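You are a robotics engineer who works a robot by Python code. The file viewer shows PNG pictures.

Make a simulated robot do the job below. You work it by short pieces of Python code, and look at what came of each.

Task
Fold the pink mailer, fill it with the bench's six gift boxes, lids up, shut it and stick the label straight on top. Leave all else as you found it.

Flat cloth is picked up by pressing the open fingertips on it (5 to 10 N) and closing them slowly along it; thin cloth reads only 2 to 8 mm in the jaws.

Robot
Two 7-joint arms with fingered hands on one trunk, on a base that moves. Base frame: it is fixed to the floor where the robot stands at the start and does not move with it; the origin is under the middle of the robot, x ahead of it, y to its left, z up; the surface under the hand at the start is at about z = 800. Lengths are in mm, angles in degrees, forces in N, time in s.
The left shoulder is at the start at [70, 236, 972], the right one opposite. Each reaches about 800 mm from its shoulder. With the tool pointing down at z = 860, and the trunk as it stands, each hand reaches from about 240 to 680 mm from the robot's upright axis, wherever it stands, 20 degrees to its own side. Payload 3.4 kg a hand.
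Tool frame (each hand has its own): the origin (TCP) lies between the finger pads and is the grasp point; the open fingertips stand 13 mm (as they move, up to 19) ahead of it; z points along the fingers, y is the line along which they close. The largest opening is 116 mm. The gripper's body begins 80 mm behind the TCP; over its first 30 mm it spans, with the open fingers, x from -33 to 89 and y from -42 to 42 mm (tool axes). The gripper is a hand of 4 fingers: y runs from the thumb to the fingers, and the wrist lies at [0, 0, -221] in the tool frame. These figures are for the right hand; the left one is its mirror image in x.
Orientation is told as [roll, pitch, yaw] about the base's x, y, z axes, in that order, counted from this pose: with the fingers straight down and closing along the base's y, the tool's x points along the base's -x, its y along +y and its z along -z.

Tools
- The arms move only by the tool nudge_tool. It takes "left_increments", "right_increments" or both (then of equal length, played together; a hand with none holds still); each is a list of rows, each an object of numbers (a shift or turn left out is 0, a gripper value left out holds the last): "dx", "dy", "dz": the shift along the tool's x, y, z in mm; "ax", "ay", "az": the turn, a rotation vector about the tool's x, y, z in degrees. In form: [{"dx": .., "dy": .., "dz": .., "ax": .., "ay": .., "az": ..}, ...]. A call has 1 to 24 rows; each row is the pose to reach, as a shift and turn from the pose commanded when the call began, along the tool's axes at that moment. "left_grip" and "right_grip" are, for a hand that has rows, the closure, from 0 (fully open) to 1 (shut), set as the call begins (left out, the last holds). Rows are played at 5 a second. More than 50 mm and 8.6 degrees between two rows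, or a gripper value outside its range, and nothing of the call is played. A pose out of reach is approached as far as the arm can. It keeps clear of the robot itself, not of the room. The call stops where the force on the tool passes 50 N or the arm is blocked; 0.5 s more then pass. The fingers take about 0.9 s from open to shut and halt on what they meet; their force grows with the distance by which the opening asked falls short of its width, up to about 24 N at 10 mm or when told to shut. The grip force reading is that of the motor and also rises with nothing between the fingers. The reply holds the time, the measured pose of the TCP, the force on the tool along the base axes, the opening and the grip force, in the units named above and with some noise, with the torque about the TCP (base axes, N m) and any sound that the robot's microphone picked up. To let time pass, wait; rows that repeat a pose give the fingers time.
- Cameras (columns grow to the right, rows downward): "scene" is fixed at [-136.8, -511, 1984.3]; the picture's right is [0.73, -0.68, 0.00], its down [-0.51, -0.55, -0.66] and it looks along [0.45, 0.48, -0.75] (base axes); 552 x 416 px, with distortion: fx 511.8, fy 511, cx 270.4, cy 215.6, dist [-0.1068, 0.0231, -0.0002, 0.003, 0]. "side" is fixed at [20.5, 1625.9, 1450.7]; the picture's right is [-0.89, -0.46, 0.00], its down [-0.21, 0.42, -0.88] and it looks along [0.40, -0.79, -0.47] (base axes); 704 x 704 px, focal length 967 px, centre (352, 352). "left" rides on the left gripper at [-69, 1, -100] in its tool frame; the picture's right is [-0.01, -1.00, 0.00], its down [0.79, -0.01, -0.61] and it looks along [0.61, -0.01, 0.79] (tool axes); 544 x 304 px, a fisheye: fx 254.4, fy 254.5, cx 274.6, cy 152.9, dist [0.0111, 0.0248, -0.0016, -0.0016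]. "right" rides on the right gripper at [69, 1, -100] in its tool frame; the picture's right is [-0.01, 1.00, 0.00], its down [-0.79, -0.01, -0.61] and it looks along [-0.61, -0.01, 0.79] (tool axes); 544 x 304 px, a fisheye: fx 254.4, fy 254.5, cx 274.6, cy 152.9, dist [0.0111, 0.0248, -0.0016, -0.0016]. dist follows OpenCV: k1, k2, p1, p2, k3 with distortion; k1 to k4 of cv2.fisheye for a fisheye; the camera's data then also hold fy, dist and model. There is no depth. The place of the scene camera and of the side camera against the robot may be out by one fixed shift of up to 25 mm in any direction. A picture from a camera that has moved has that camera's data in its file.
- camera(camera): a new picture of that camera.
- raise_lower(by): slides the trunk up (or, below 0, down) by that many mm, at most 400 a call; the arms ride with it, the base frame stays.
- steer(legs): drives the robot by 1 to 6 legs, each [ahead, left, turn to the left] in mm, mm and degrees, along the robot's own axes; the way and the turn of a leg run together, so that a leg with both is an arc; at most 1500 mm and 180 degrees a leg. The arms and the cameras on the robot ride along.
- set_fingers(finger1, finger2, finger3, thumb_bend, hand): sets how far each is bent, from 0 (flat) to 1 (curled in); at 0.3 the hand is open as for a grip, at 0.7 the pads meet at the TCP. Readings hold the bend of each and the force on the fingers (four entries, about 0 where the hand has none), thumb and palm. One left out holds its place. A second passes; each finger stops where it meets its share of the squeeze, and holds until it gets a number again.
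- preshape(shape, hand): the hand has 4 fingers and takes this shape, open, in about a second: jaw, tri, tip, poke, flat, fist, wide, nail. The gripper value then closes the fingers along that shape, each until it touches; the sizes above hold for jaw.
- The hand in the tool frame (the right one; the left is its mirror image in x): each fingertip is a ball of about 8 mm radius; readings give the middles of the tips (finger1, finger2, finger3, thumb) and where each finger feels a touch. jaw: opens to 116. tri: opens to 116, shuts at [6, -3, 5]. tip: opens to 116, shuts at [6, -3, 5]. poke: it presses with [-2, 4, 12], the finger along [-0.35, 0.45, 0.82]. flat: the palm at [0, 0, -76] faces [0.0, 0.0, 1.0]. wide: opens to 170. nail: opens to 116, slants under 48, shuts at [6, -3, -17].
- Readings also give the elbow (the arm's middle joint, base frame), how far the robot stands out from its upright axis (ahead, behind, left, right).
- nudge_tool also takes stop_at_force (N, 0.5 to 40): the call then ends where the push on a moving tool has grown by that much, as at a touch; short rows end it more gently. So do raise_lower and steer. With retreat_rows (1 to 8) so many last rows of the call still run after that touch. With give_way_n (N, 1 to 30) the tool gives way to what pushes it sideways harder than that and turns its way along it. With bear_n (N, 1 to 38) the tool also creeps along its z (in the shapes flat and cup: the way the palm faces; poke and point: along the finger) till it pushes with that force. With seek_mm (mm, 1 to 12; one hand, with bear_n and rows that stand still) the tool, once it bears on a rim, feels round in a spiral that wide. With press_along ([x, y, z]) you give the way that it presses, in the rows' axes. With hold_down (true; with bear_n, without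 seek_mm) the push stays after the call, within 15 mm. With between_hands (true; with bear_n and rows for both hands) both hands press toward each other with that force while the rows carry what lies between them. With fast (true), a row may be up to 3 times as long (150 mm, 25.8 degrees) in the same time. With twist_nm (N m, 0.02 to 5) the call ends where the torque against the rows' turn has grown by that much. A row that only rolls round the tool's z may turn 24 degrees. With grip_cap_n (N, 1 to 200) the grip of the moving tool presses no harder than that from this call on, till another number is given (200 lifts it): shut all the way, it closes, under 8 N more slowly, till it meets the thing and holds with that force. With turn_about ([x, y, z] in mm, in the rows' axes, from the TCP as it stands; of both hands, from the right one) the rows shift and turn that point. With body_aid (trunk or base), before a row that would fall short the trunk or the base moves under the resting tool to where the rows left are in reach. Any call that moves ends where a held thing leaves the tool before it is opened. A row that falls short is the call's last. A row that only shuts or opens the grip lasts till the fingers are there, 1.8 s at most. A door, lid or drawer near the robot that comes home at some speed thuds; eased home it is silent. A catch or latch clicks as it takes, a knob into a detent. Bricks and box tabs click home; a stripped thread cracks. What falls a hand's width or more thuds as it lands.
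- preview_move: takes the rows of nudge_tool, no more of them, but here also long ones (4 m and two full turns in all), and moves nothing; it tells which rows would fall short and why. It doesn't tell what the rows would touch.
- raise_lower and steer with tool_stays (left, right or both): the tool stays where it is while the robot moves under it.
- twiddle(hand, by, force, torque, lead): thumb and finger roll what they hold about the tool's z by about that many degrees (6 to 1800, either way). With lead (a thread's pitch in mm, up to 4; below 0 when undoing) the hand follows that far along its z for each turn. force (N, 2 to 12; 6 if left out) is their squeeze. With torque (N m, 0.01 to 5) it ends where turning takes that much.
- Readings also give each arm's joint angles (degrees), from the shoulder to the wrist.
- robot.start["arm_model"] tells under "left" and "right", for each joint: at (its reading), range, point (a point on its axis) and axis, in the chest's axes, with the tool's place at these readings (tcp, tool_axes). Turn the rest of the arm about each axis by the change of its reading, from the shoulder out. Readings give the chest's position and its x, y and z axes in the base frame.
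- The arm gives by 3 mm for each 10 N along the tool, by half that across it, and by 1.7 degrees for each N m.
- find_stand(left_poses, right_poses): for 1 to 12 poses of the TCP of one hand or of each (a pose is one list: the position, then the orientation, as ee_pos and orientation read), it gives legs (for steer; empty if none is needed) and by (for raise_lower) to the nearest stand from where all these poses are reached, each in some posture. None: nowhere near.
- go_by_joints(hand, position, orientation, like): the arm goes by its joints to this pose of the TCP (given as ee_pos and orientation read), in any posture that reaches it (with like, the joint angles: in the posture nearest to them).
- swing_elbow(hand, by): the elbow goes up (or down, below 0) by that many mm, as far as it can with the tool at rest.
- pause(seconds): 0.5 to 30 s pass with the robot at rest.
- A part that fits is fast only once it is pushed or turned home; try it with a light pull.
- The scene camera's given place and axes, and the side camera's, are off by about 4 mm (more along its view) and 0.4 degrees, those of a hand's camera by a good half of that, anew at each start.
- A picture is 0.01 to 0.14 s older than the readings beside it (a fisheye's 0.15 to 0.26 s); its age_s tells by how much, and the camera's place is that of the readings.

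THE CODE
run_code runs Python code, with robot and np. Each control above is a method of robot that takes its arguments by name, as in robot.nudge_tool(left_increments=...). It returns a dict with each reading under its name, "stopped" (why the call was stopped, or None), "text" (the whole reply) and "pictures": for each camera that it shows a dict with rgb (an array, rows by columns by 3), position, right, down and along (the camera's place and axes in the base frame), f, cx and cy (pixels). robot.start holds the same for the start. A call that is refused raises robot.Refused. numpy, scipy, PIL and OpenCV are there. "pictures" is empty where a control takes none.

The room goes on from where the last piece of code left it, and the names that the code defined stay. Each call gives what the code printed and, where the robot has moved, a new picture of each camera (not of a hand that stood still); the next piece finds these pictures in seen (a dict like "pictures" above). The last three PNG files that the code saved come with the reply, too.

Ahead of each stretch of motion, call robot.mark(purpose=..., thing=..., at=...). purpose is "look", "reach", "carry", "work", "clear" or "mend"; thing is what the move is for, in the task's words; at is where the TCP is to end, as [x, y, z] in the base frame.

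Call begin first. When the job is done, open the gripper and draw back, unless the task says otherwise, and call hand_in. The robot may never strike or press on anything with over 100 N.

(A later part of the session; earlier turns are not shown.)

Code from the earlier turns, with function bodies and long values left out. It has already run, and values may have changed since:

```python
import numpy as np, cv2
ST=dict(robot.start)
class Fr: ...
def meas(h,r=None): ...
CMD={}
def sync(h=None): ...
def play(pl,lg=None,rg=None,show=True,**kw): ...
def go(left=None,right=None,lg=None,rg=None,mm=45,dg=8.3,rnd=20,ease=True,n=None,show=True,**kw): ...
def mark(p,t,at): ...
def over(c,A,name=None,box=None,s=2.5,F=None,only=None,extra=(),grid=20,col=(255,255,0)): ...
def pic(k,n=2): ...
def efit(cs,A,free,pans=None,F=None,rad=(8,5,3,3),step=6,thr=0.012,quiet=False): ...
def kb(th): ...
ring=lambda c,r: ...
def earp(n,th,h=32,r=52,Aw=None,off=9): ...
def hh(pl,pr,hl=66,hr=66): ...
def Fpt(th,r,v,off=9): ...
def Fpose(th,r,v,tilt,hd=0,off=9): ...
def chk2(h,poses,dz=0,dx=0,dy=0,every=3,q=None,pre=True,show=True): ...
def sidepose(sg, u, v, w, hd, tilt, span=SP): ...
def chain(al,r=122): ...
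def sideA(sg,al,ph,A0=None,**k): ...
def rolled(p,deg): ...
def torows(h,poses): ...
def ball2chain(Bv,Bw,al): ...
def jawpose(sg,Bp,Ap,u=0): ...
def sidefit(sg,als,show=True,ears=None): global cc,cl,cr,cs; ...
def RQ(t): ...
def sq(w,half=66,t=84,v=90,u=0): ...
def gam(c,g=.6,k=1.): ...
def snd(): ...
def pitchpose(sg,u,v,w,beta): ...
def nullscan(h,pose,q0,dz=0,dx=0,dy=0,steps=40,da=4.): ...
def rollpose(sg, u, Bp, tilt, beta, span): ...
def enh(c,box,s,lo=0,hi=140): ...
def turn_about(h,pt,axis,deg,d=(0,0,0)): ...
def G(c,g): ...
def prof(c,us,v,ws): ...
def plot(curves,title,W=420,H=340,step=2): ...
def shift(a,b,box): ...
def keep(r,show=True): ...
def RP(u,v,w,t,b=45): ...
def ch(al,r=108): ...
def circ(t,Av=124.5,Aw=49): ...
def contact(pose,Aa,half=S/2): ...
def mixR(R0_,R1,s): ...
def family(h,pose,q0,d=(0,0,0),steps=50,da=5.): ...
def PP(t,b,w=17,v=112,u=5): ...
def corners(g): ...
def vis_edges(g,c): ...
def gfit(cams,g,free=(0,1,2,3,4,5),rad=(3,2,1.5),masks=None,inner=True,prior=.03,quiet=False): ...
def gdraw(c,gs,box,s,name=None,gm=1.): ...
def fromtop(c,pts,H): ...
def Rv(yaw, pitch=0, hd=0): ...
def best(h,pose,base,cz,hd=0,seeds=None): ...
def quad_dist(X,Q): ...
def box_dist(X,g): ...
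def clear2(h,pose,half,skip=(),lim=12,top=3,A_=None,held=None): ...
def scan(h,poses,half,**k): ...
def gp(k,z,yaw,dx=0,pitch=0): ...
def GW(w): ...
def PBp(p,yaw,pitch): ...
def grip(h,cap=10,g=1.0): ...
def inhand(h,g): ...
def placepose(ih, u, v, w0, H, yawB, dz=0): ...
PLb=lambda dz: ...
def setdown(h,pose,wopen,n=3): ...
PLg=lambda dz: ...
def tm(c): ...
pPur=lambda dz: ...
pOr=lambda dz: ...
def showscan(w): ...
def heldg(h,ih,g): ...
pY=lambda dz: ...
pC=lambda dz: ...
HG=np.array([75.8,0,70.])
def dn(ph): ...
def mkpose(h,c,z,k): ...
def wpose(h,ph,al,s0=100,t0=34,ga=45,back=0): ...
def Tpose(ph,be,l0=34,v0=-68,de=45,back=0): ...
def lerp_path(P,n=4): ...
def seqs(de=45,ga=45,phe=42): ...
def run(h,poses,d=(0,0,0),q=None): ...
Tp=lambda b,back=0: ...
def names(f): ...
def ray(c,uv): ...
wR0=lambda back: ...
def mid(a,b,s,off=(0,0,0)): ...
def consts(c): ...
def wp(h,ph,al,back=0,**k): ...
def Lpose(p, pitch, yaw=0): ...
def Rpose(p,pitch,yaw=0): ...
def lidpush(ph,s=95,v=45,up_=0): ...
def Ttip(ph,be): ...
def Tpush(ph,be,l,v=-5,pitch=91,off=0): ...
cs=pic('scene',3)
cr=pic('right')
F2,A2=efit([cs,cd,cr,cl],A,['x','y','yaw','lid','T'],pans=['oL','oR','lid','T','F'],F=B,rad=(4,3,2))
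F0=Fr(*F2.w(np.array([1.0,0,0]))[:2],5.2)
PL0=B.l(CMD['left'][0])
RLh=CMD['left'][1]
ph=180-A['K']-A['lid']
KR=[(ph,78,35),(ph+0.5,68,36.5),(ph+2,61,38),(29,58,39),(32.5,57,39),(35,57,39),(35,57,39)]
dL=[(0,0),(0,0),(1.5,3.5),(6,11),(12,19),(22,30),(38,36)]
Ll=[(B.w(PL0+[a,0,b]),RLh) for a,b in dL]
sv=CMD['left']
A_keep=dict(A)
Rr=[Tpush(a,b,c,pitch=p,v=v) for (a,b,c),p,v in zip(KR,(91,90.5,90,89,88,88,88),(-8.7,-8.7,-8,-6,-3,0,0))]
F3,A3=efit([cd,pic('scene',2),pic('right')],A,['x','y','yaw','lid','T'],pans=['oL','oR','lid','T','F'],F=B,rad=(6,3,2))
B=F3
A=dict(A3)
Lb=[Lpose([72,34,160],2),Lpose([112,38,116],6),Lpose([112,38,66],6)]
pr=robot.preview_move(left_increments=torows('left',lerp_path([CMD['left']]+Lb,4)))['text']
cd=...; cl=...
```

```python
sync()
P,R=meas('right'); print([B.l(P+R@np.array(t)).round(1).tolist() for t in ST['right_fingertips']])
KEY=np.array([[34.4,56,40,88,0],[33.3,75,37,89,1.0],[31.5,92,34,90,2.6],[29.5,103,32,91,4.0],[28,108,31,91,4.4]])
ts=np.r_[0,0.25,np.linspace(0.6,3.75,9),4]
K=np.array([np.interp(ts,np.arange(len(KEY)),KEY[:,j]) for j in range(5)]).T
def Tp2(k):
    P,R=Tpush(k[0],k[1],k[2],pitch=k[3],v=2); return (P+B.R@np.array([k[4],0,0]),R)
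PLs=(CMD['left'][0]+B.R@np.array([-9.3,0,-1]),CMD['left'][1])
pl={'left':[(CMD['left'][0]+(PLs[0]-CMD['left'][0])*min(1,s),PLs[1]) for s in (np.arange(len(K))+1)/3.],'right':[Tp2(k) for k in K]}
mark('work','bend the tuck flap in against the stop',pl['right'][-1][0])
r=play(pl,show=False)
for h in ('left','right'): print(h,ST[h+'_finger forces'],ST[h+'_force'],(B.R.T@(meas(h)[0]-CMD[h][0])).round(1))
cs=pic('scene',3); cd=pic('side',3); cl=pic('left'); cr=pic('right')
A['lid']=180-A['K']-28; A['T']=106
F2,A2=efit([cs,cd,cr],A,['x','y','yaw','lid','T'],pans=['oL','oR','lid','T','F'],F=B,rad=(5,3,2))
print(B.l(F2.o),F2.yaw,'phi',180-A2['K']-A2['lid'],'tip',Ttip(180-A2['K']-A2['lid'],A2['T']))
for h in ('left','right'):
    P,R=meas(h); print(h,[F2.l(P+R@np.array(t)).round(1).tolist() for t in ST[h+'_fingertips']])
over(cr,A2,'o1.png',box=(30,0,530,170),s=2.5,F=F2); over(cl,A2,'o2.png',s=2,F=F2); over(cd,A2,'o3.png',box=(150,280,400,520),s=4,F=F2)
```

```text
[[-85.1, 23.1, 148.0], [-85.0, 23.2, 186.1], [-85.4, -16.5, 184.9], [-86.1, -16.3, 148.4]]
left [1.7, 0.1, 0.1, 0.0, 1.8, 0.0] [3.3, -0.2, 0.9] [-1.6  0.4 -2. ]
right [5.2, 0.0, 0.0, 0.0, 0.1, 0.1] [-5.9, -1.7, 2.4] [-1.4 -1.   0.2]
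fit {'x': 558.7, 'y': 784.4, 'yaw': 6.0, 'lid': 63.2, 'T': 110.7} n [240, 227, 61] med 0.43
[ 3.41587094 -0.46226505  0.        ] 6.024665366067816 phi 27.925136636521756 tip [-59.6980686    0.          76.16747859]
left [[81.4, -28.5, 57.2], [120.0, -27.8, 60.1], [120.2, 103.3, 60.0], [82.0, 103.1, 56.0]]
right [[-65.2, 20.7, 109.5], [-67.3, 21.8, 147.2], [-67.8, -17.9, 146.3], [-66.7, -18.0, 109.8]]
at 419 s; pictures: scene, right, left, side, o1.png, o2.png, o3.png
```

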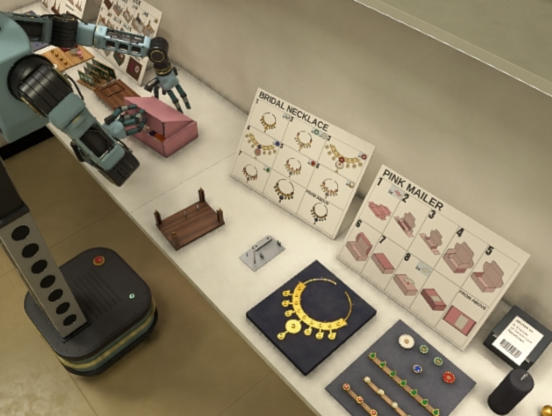

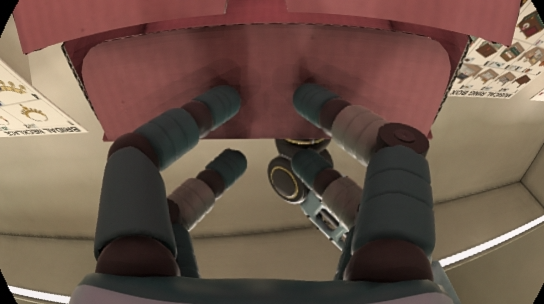

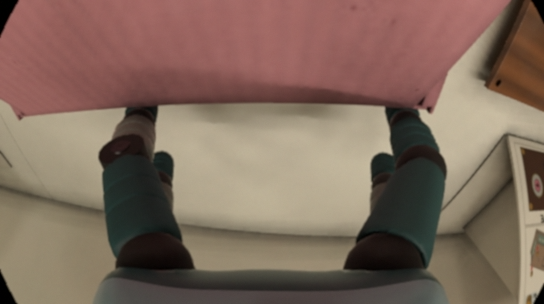

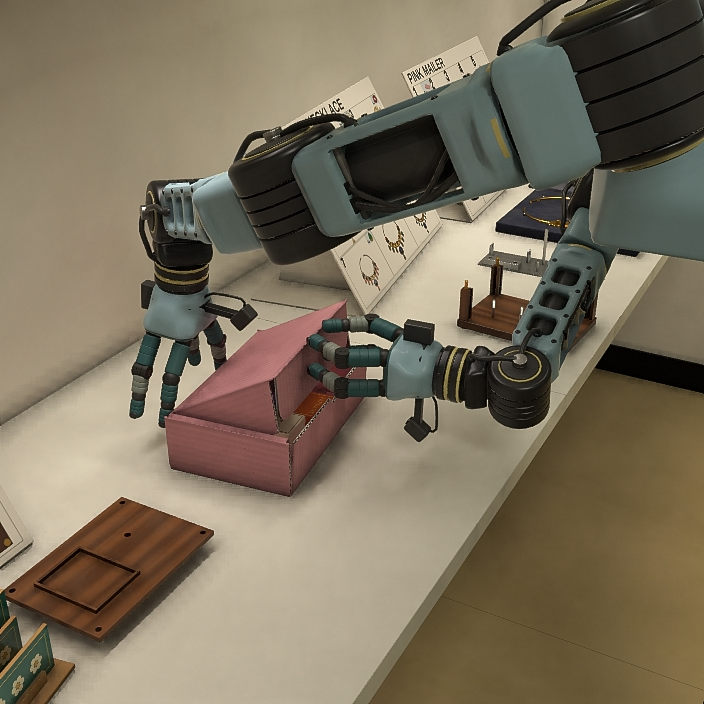

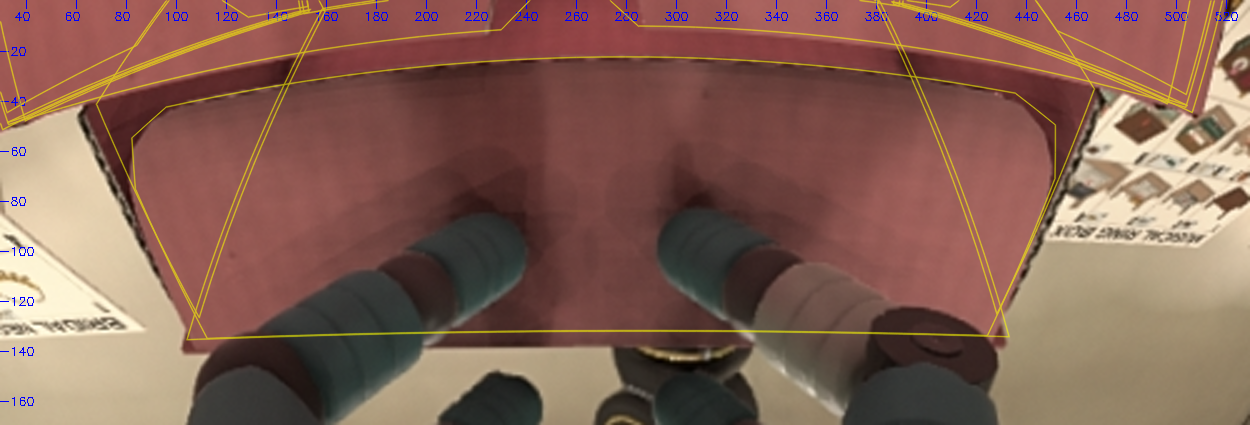

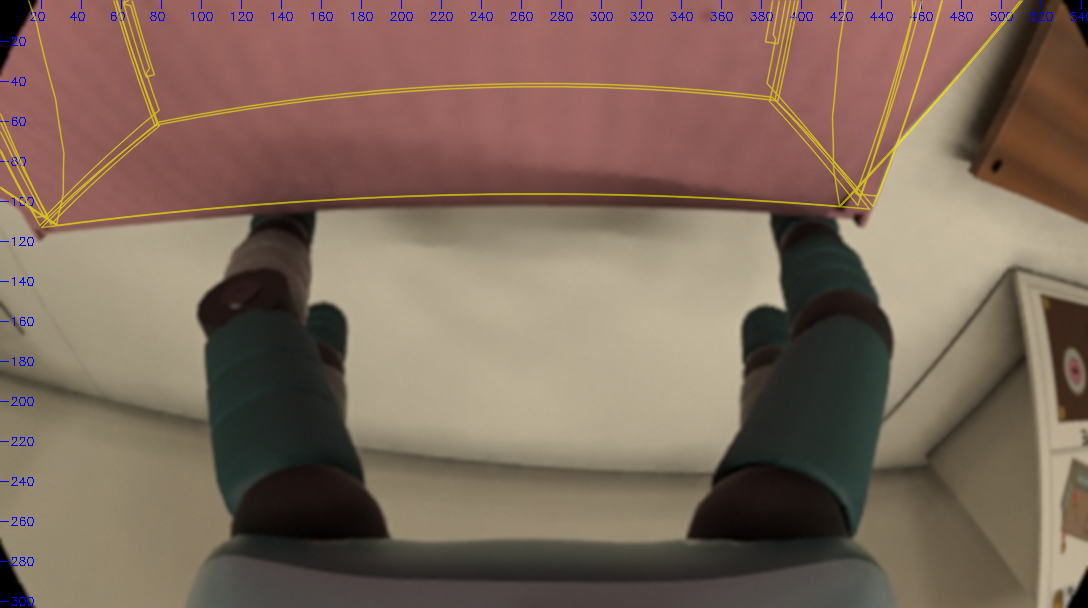

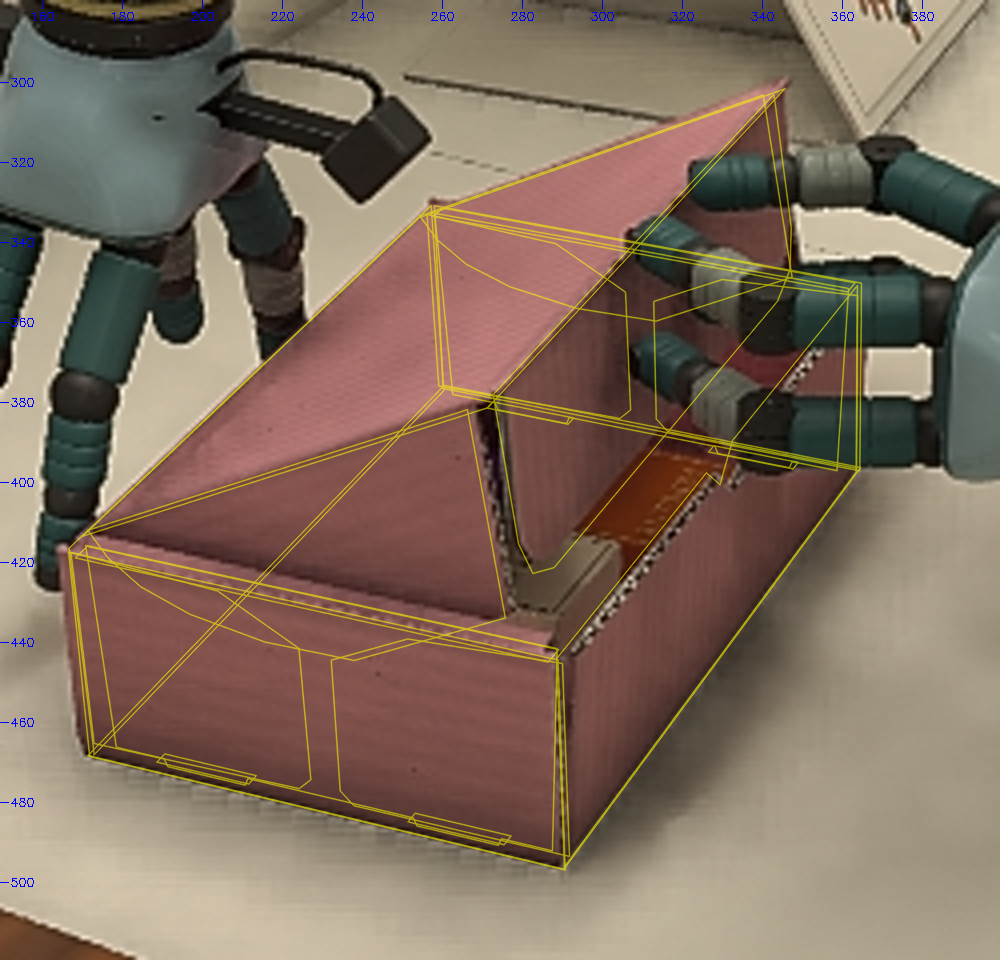

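```python
P0,R0r=CMD['right']
dl=[(-0.8,-3),(-2,-7.5),(-3.6,-13),(-5.3,-19),(-6.6,-23.5),(-7,-25.5)]
pl={'right':[(P0+B.R@np.array([a,0,b]),R0r) for a,b in dl]}
mark('work','draw the tuck flap down behind the front wall',pl['right'][-1][0])
r=play(pl,show=False)
for h in ('left','right'): print(h,ST[h+'_finger forces'],ST[h+'_force'],(B.R.T@(meas(h)[0]-CMD[h][0])).round(1))
cs=pic('scene',3); cd=pic('side',3); cl=pic('left'); cr=pic('right')
A=dict(A2); A['lid']=180-A['K']-20; A['T']=106
F2,A2=efit([cs,cd,cr],A,['x','y','yaw','lid','T'],pans=['oL','oR','lid','T','F'],F=F2,rad=(7,4,2))
print(B.l(F2.o),F2.yaw,'phi',180-A2['K']-A2['lid'],'tip',Ttip(180-A2['K']-A2['lid'],A2['T']))
for h in ('left','right'):
    P,R=meas(h); print(h,[F2.l(P+R@np.array(t)).round(1).tolist() for t in ST[h+'_fingertips']])
over(cr,A2,'o1.png',box=(0,0,544,200),s=2.3,F=F2); over(cd,A2,'o3.png',box=(150,280,400,520),s=4,F=F2)
```

```text
left [1.5, 0.0, 0.1, 0.0, 1.1, 0.0] [1.8, 0.4, 0.0] [-1.6  0.6 -2.1]
right [2.1, 0.1, 0.0, 0.1, 0.1, 0.1] [-1.9, 1.1, 0.7] [-1.7  0.1 -0.4]
fit {'x': 558.8, 'y': 784.6, 'yaw': 6.1, 'lid': 72.7, 'T': 104.8} n [180, 179, 20] med 0.49
[ 3.46034526 -0.31875669  0.        ] 6.134814212700283 phi 18.44928721384217 tip [-65.22181498   0.          53.85507646]
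left [[81.8, -29.6, 56.8], [119.9, -28.0, 60.0], [120.4, 103.1, 59.8], [82.8, 104.3, 56.7]]
right [[-72.9, 25.4, 83.9], [-74.6, 23.0, 121.1], [-75.2, -16.7, 120.2], [-74.1, -16.8, 83.7]]
at 421 s; pictures: scene, right, side, o1.png, o3.png
```

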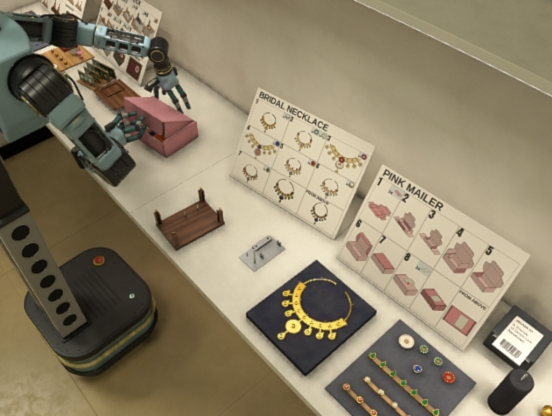

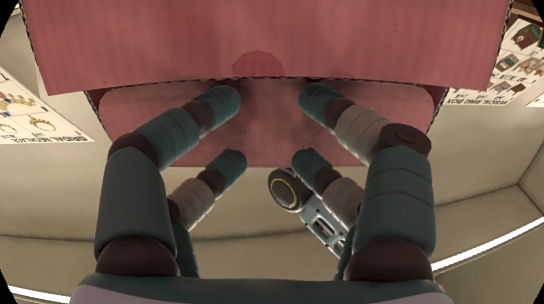

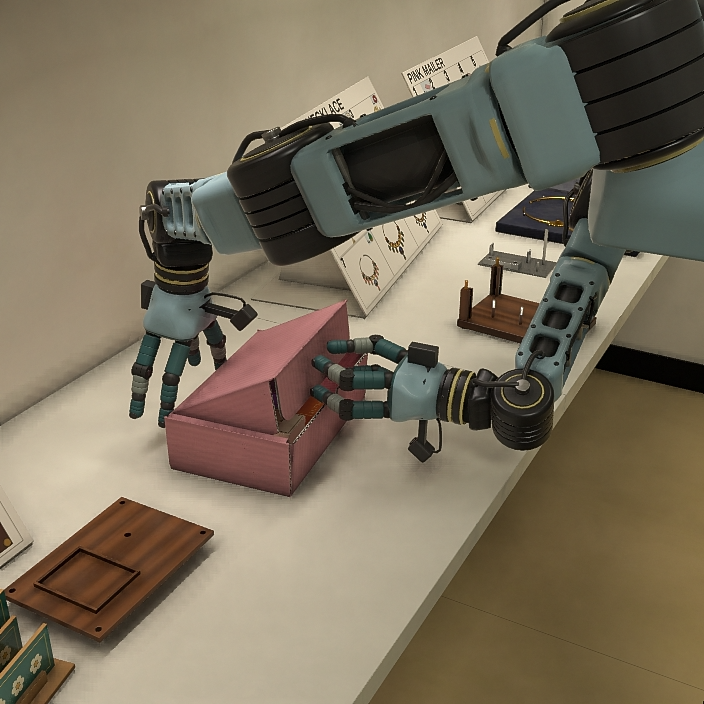

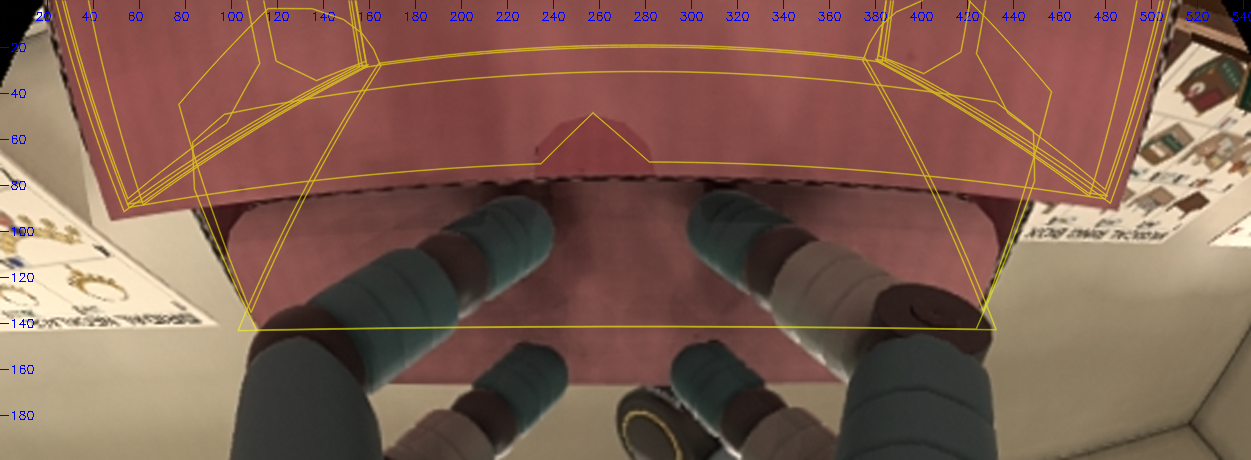

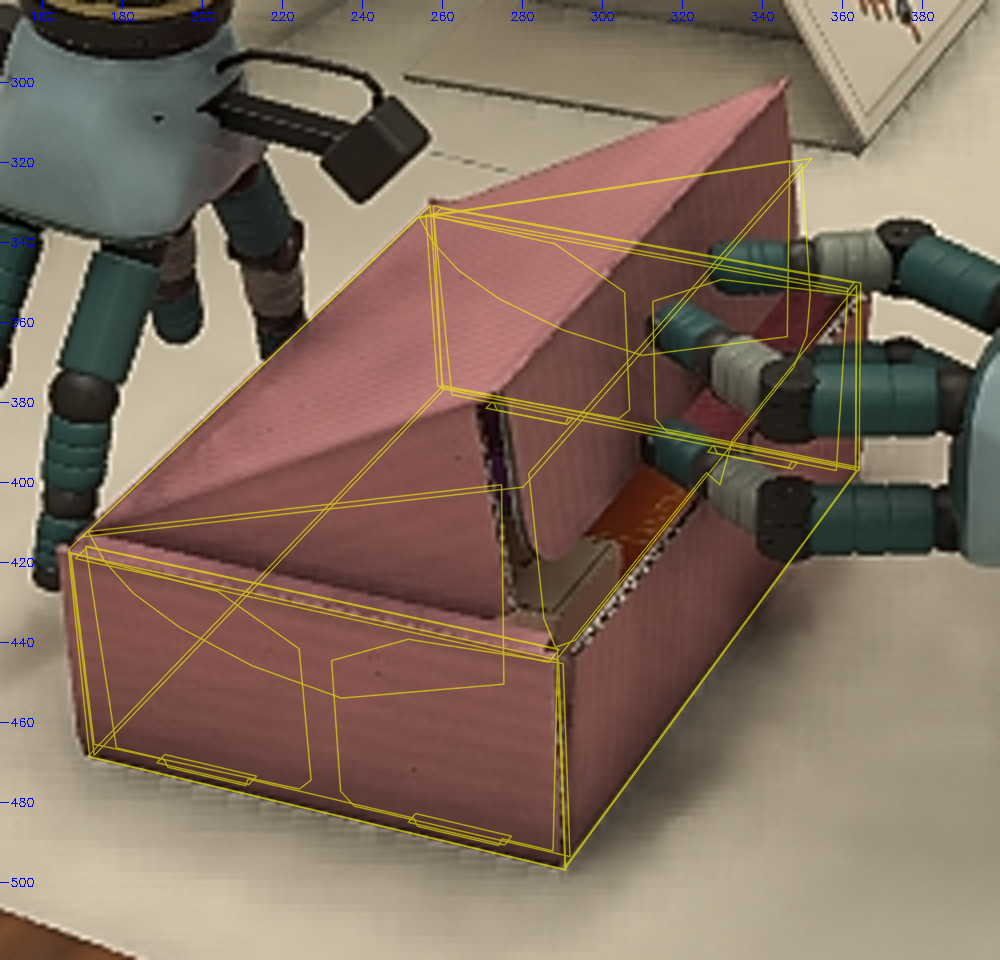

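```python
A=dict(A2); A['lid']=180-A['K']-28.8; A['T']=106
F2,A2=efit([cs,cd,cr],A,['x','y','yaw','lid','T'],pans=['oL','oR','lid','T','F'],F=F2,rad=(4,3,2))
ph=180-A2['K']-A2['lid']; print('phi',ph,'tip',Ttip(ph,A2['T']),B.l(F2.o))
B=Fr(*F2.w(np.array([-1.0,0,0]))[:2],F2.yaw); B.o[2]=800; A=dict(A2)
P0,R0r=CMD['right']; Pl,Rl=CMD['left']
dr=[(-3,3.5),(-8,9.5),(-13,14.5),(-15.5,16.5)]
mark('mend','ease the tuck flap, left fingers onto the lid',P0+B.R@np.array([-15.5,0,16.5]))
r=play({'right':[(P0+B.R@np.array([a,0,b]),R0r) for a,b in dr]},show=False)
print(ST['right_force'],ST['right_finger forces'],ST['left_force'],ST['left_finger forces'])
sync('left'); p0=B.l(CMD['left'][0])
Lw=[Lpose(p0+[5,0,12],6),Lpose(p0+[2,-6,45],4),Lpose([72,18,126],1),lidpush(ph,s=56,v=12,up_=7)]
showscan(scan('left',lerp_path([CMD['left']]+Lw,3)[1:],66,lim=15))
mark('mend','left fingers onto the lid near the hinge',Lw[-1][0])
r=go(left=Lw,mm=18,rnd=12,show=False); sync('left')
print(ST['right_force'],ST['right_finger forces'],ST['left_force'],ST['left_finger forces'])
cs=pic('scene',3); cd=pic('side',3); cl=pic('left'); cr=pic('right')
A['T']=85
F2,A2=efit([cs,cd,cr,cl],A,['x','y','yaw','lid','T'],pans=['oL','oR','lid','T','F'],F=B,rad=(6,4,2))
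print(B.l(F2.o),F2.yaw,'phi',180-A2['K']-A2['lid'],'tip',Ttip(180-A2['K']-A2['lid'],A2['T']))
for h in ('left','right'):
    P,R=meas(h); print(h,[F2.l(P+R@np.array(t)).round(1).tolist() for t in ST[h+'_fingertips']])
over(cr,A2,'o1.png',box=(0,0,544,200),s=2.3,F=F2); over(cl,A2,'o2.png',s=2,F=F2); over(cd,A2,'o3.png',box=(150,280,400,520),s=4,F=F2)
```

```text
fit {'x': 558.3, 'y': 784.1, 'yaw': 5.9, 'lid': 62.8, 'T': 108.5} n [250, 264, 42] med 0.46
phi 28.273043071266862 tip [-62.00622537   0.          77.34921524] [ 2.98870695 -0.71042323  0.        ]
[-1.5, -0.1, 0.6] [1.4, 0.1, 0.1, 0.1, 0.1, 0.0] [1.4, 0.0, -0.3] [1.0, 0.1, 0.0, 0.1, 0.7, 0.0]
{'K': (-1.5, 'f1_2', 0), 'lid': (-1.5, 'f1_2', 0), 'wL': (-0.0, 'th_2', 0)}
[0.0, -1.1, 0.5] [1.5, 0.0, 0.0, 0.0, 0.0, 0.1] [0.6, 0.2, 0.2] [0.0, 0.0, 0.1, 0.1, 0.1, 0.0]
fit {'x': 559.4, 'y': 784.6, 'yaw': 5.9, 'lid': 62.6, 'T': 82.0} n [175, 170, 54, 13] med 0.43
[2.0987162  0.38615793 0.        ] 5.901170269074688 phi 28.536630813117867 tip [-88.03105727   0.          89.19672807]
left [[32.3, -53.1, 112.9], [70.9, -53.2, 111.4], [70.5, 77.9, 111.0], [32.6, 78.4, 111.2]]
right [[-86.5, 22.0, 98.9], [-89.0, 21.1, 137.5], [-89.5, -18.6, 136.6], [-88.3, -18.7, 100.2]]
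at 424 s; pictures: scene, right, left, side, o1.png, o2.png, o3.png
```

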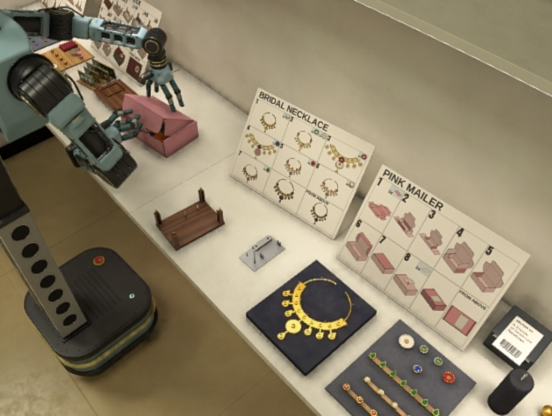

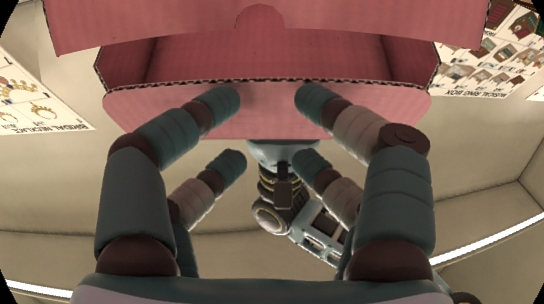

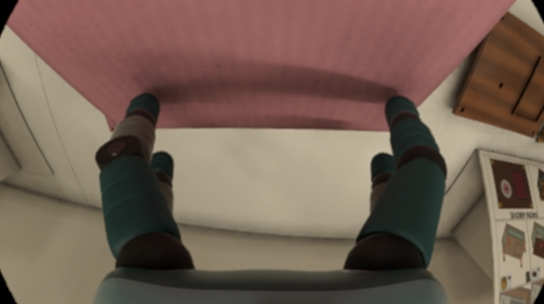

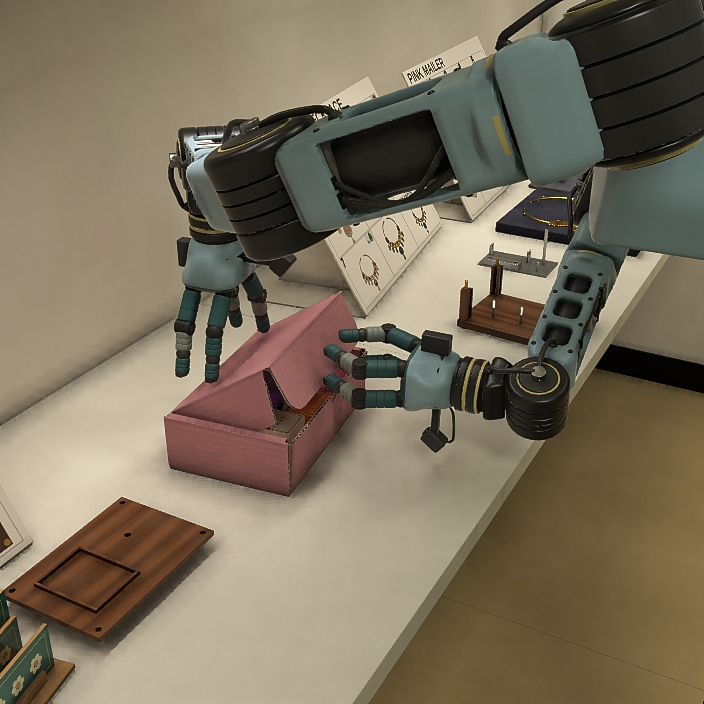

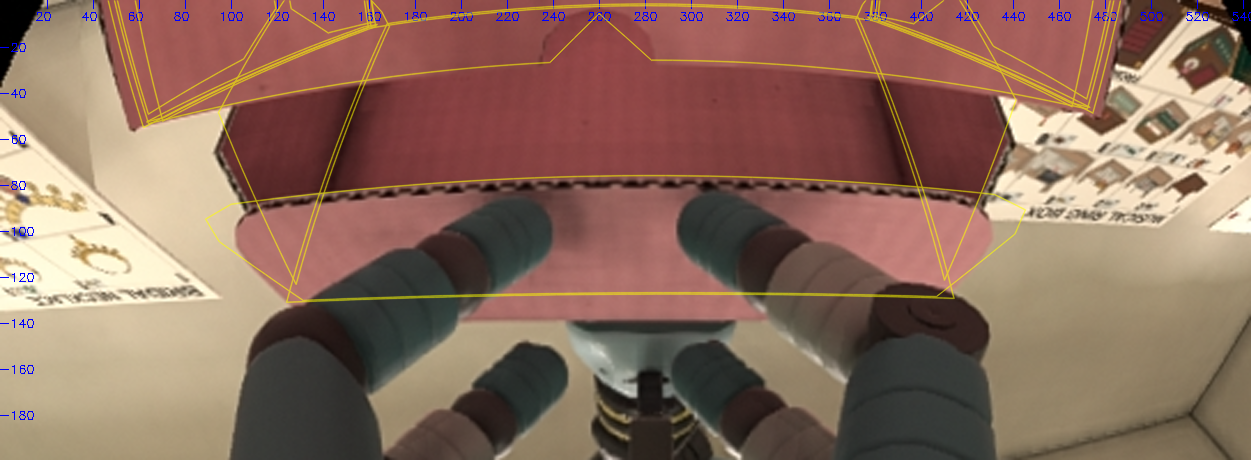

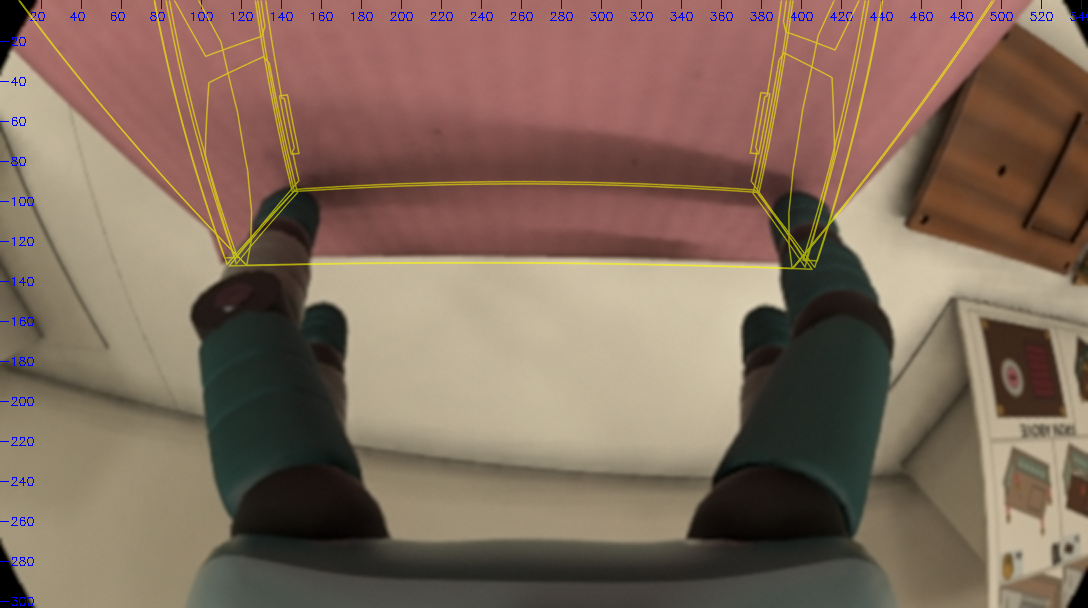

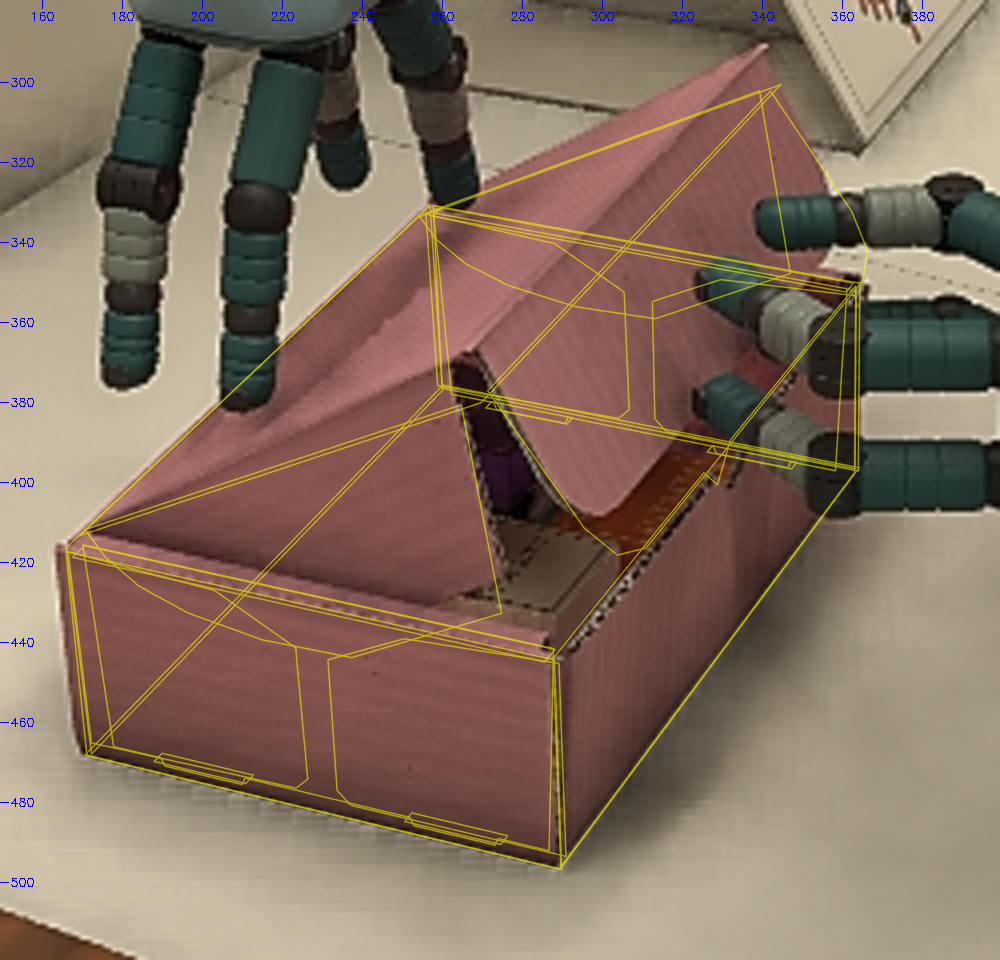

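```python
A['lid']=180-A['K']-34; A['T']=90
F2,A2=efit([cs,cd,cr,cl],A,['x','y','yaw','lid','T'],pans=['oL','oR','lid','T','F'],F=F2,rad=(4,3,2))
ph=180-A2['K']-A2['lid']; be=A2['T']; print(B.l(F2.o),F2.yaw,'phi',ph,'tip',Ttip(ph,be))
def rel_T(F,ph,be):
    d,n=dn(ph); b=np.radians(be); e=np.cos(b)*d+np.sin(b)*n; m=-np.sin(b)*d+np.cos(b)*n
    P,R=meas('right'); X=np.array([F.l(P+R@np.array(t)) for t in ST['right_fingertips']])-HG-144.5*d
    print('right l',(X@e).round(1),'out',(-X@m).round(1))
    P,R=meas('left'); X=np.array([F.l(P+R@np.array(t)) for t in ST['left_fingertips']])-HG
    print('left s',(X@d).round(1),'up',(-X@n).round(1))
rel_T(F2,ph,be)
over(cr,A2,'o1.png',box=(0,0,544,200),s=2.3,F=F2); over(cl,A2,'o2.png',s=2,F=F2); over(cd,A2,'o3.png',box=(150,280,400,520),s=4,F=F2)
```

```text
fit {'x': 559.4, 'y': 784.2, 'yaw': 5.9, 'lid': 57.0, 'T': 87.9} n [190, 201, 50, 11] med 0.45
[ 2.04795689 -0.02570671  0.        ] 5.856927896987146 phi 34.10080492868051 tip [-80.44194698   0.         100.96112948]
right l [67.2 37.5 38.5 67.3] out [ 3.6 28.4 28.3  5.9]
left s [60.  27.1 27.4 58.9] up [11.1 31.6 31.   9.9]
at 424 s; pictures: o1.png, o2.png, o3.png
```

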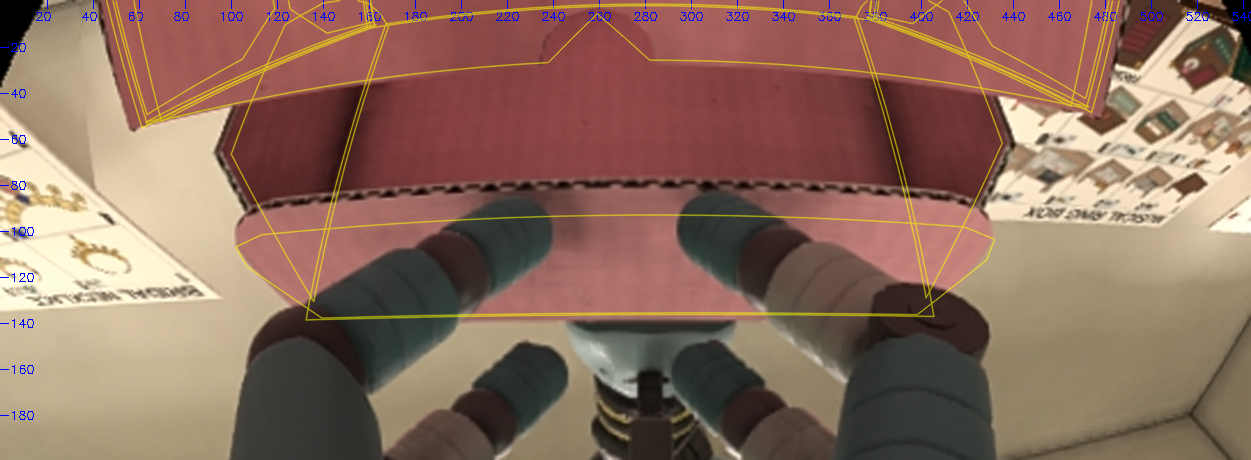

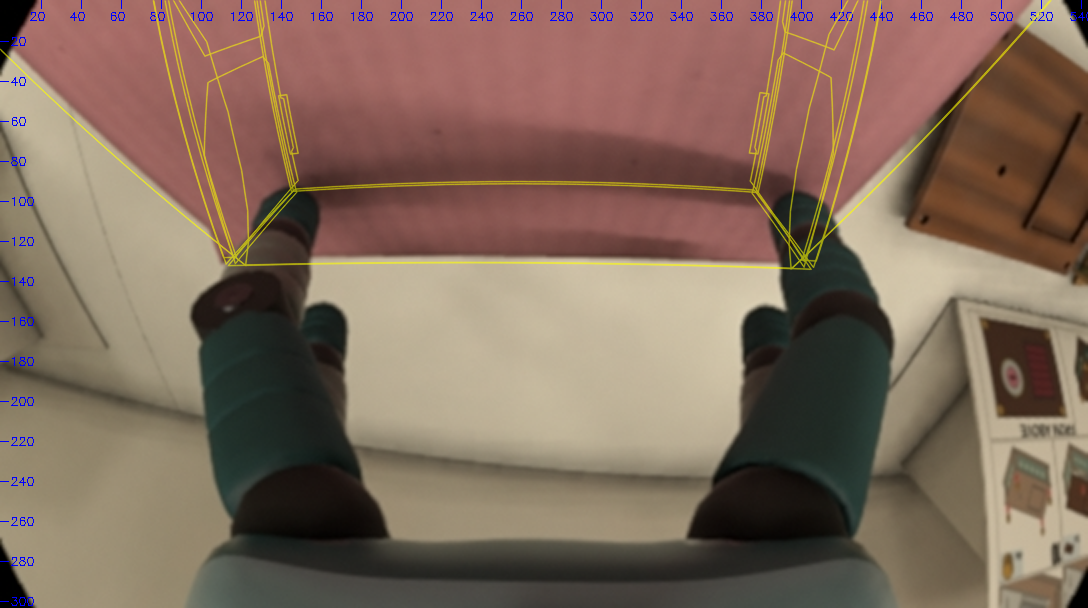

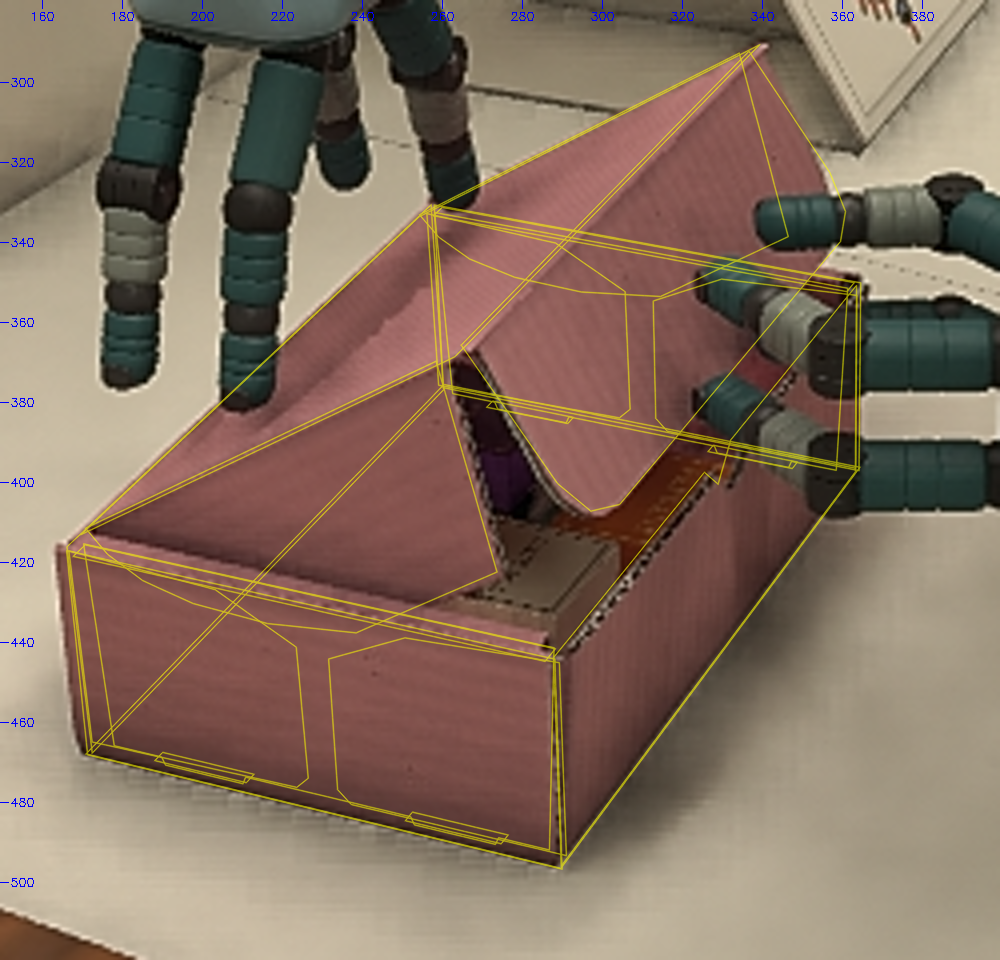

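```python
B=Fr(*F2.w(np.array([-0.8,0,0]))[:2],F2.yaw); B.o[2]=800; A=dict(A2)
sync()
P0,R0r=CMD['right']; ball=B.l(P0+R0r@np.array([19,0,3.8])); print(ball)
def Rball(u,w): return (B.w(np.array([u,ball[1],w]))-R0r@np.array([19,0,3.8]),R0r)
phc=[33.3,31.3,29,27.4,27,27,26.8,26.6,26.5]
bl=[(ball[0],ball[2]+0.5),(ball[0],ball[2]+1),(ball[0],ball[2]+1),(ball[0]+0.5,ball[2]+1),(-84,99.5),(-79.5,97.5),(-75,95.5),(-71.5,94.3),(-70,94)]
pl={'left':[lidpush(p,s=58,v=12) for p in phc],'right':[Rball(*b) for b in bl]}
mark('work','press the lid down and push the tuck flap in',pl['right'][-1][0])
r=play(pl,show=False)
for h in ('left','right'): print(h,ST[h+'_finger forces'],ST[h+'_force'],(B.R.T@(meas(h)[0]-CMD[h][0])).round(1))
cs=pic('scene',3); cd=pic('side',3); cl=pic('left'); cr=pic('right')
A['lid']=180-A['K']-29.5; A['T']=105
F2,A2=efit([cs,cd,cr],A,['x','y','yaw','lid','T'],pans=['oL','oR','lid','T','F'],F=B,rad=(6,3,2))
ph=180-A2['K']-A2['lid']; be=A2['T']; print(B.l(F2.o),F2.yaw,'phi',ph,'tip',Ttip(ph,be)); rel_T(F2,ph,be)
over(cr,A2,'o1.png',box=(0,0,544,200),s=2.3,F=F2); over(cd,A2,'o3.png',box=(150,280,400,520),s=4,F=F2)
```

```text
[-87.40129065   1.60377589  99.38251495]
left [1.7, 0.0, 0.1, 0.0, 3.7, 0.0] [3.4, -0.1, 3.8] [ 0.2 -1.5  2.6]
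right [2.9, 0.0, 0.0, 0.1, 0.0, 0.1] [-3.7, 0.5, -0.1] [-0.4  0.4  0.2]
fit {'x': 559.6, 'y': 784.5, 'yaw': 6.0, 'lid': 61.4, 'T': 109.3} n [192, 246, 34] med 0.38
[1.07886189 0.27325379 0.        ] 5.982458646057519 phi 29.66586506206569 tip [-60.94145181   0.          80.53560648]
right l [50.1 13.1 14.1 49.8] out [11.6 20.3 20.6 13.1]
left s [61.1 26.8 27.1 60.1] up [ 8.2 26.2 26.7  7.9]
at 427 s; pictures: scene, right, left, side, o1.png, o3.png
```

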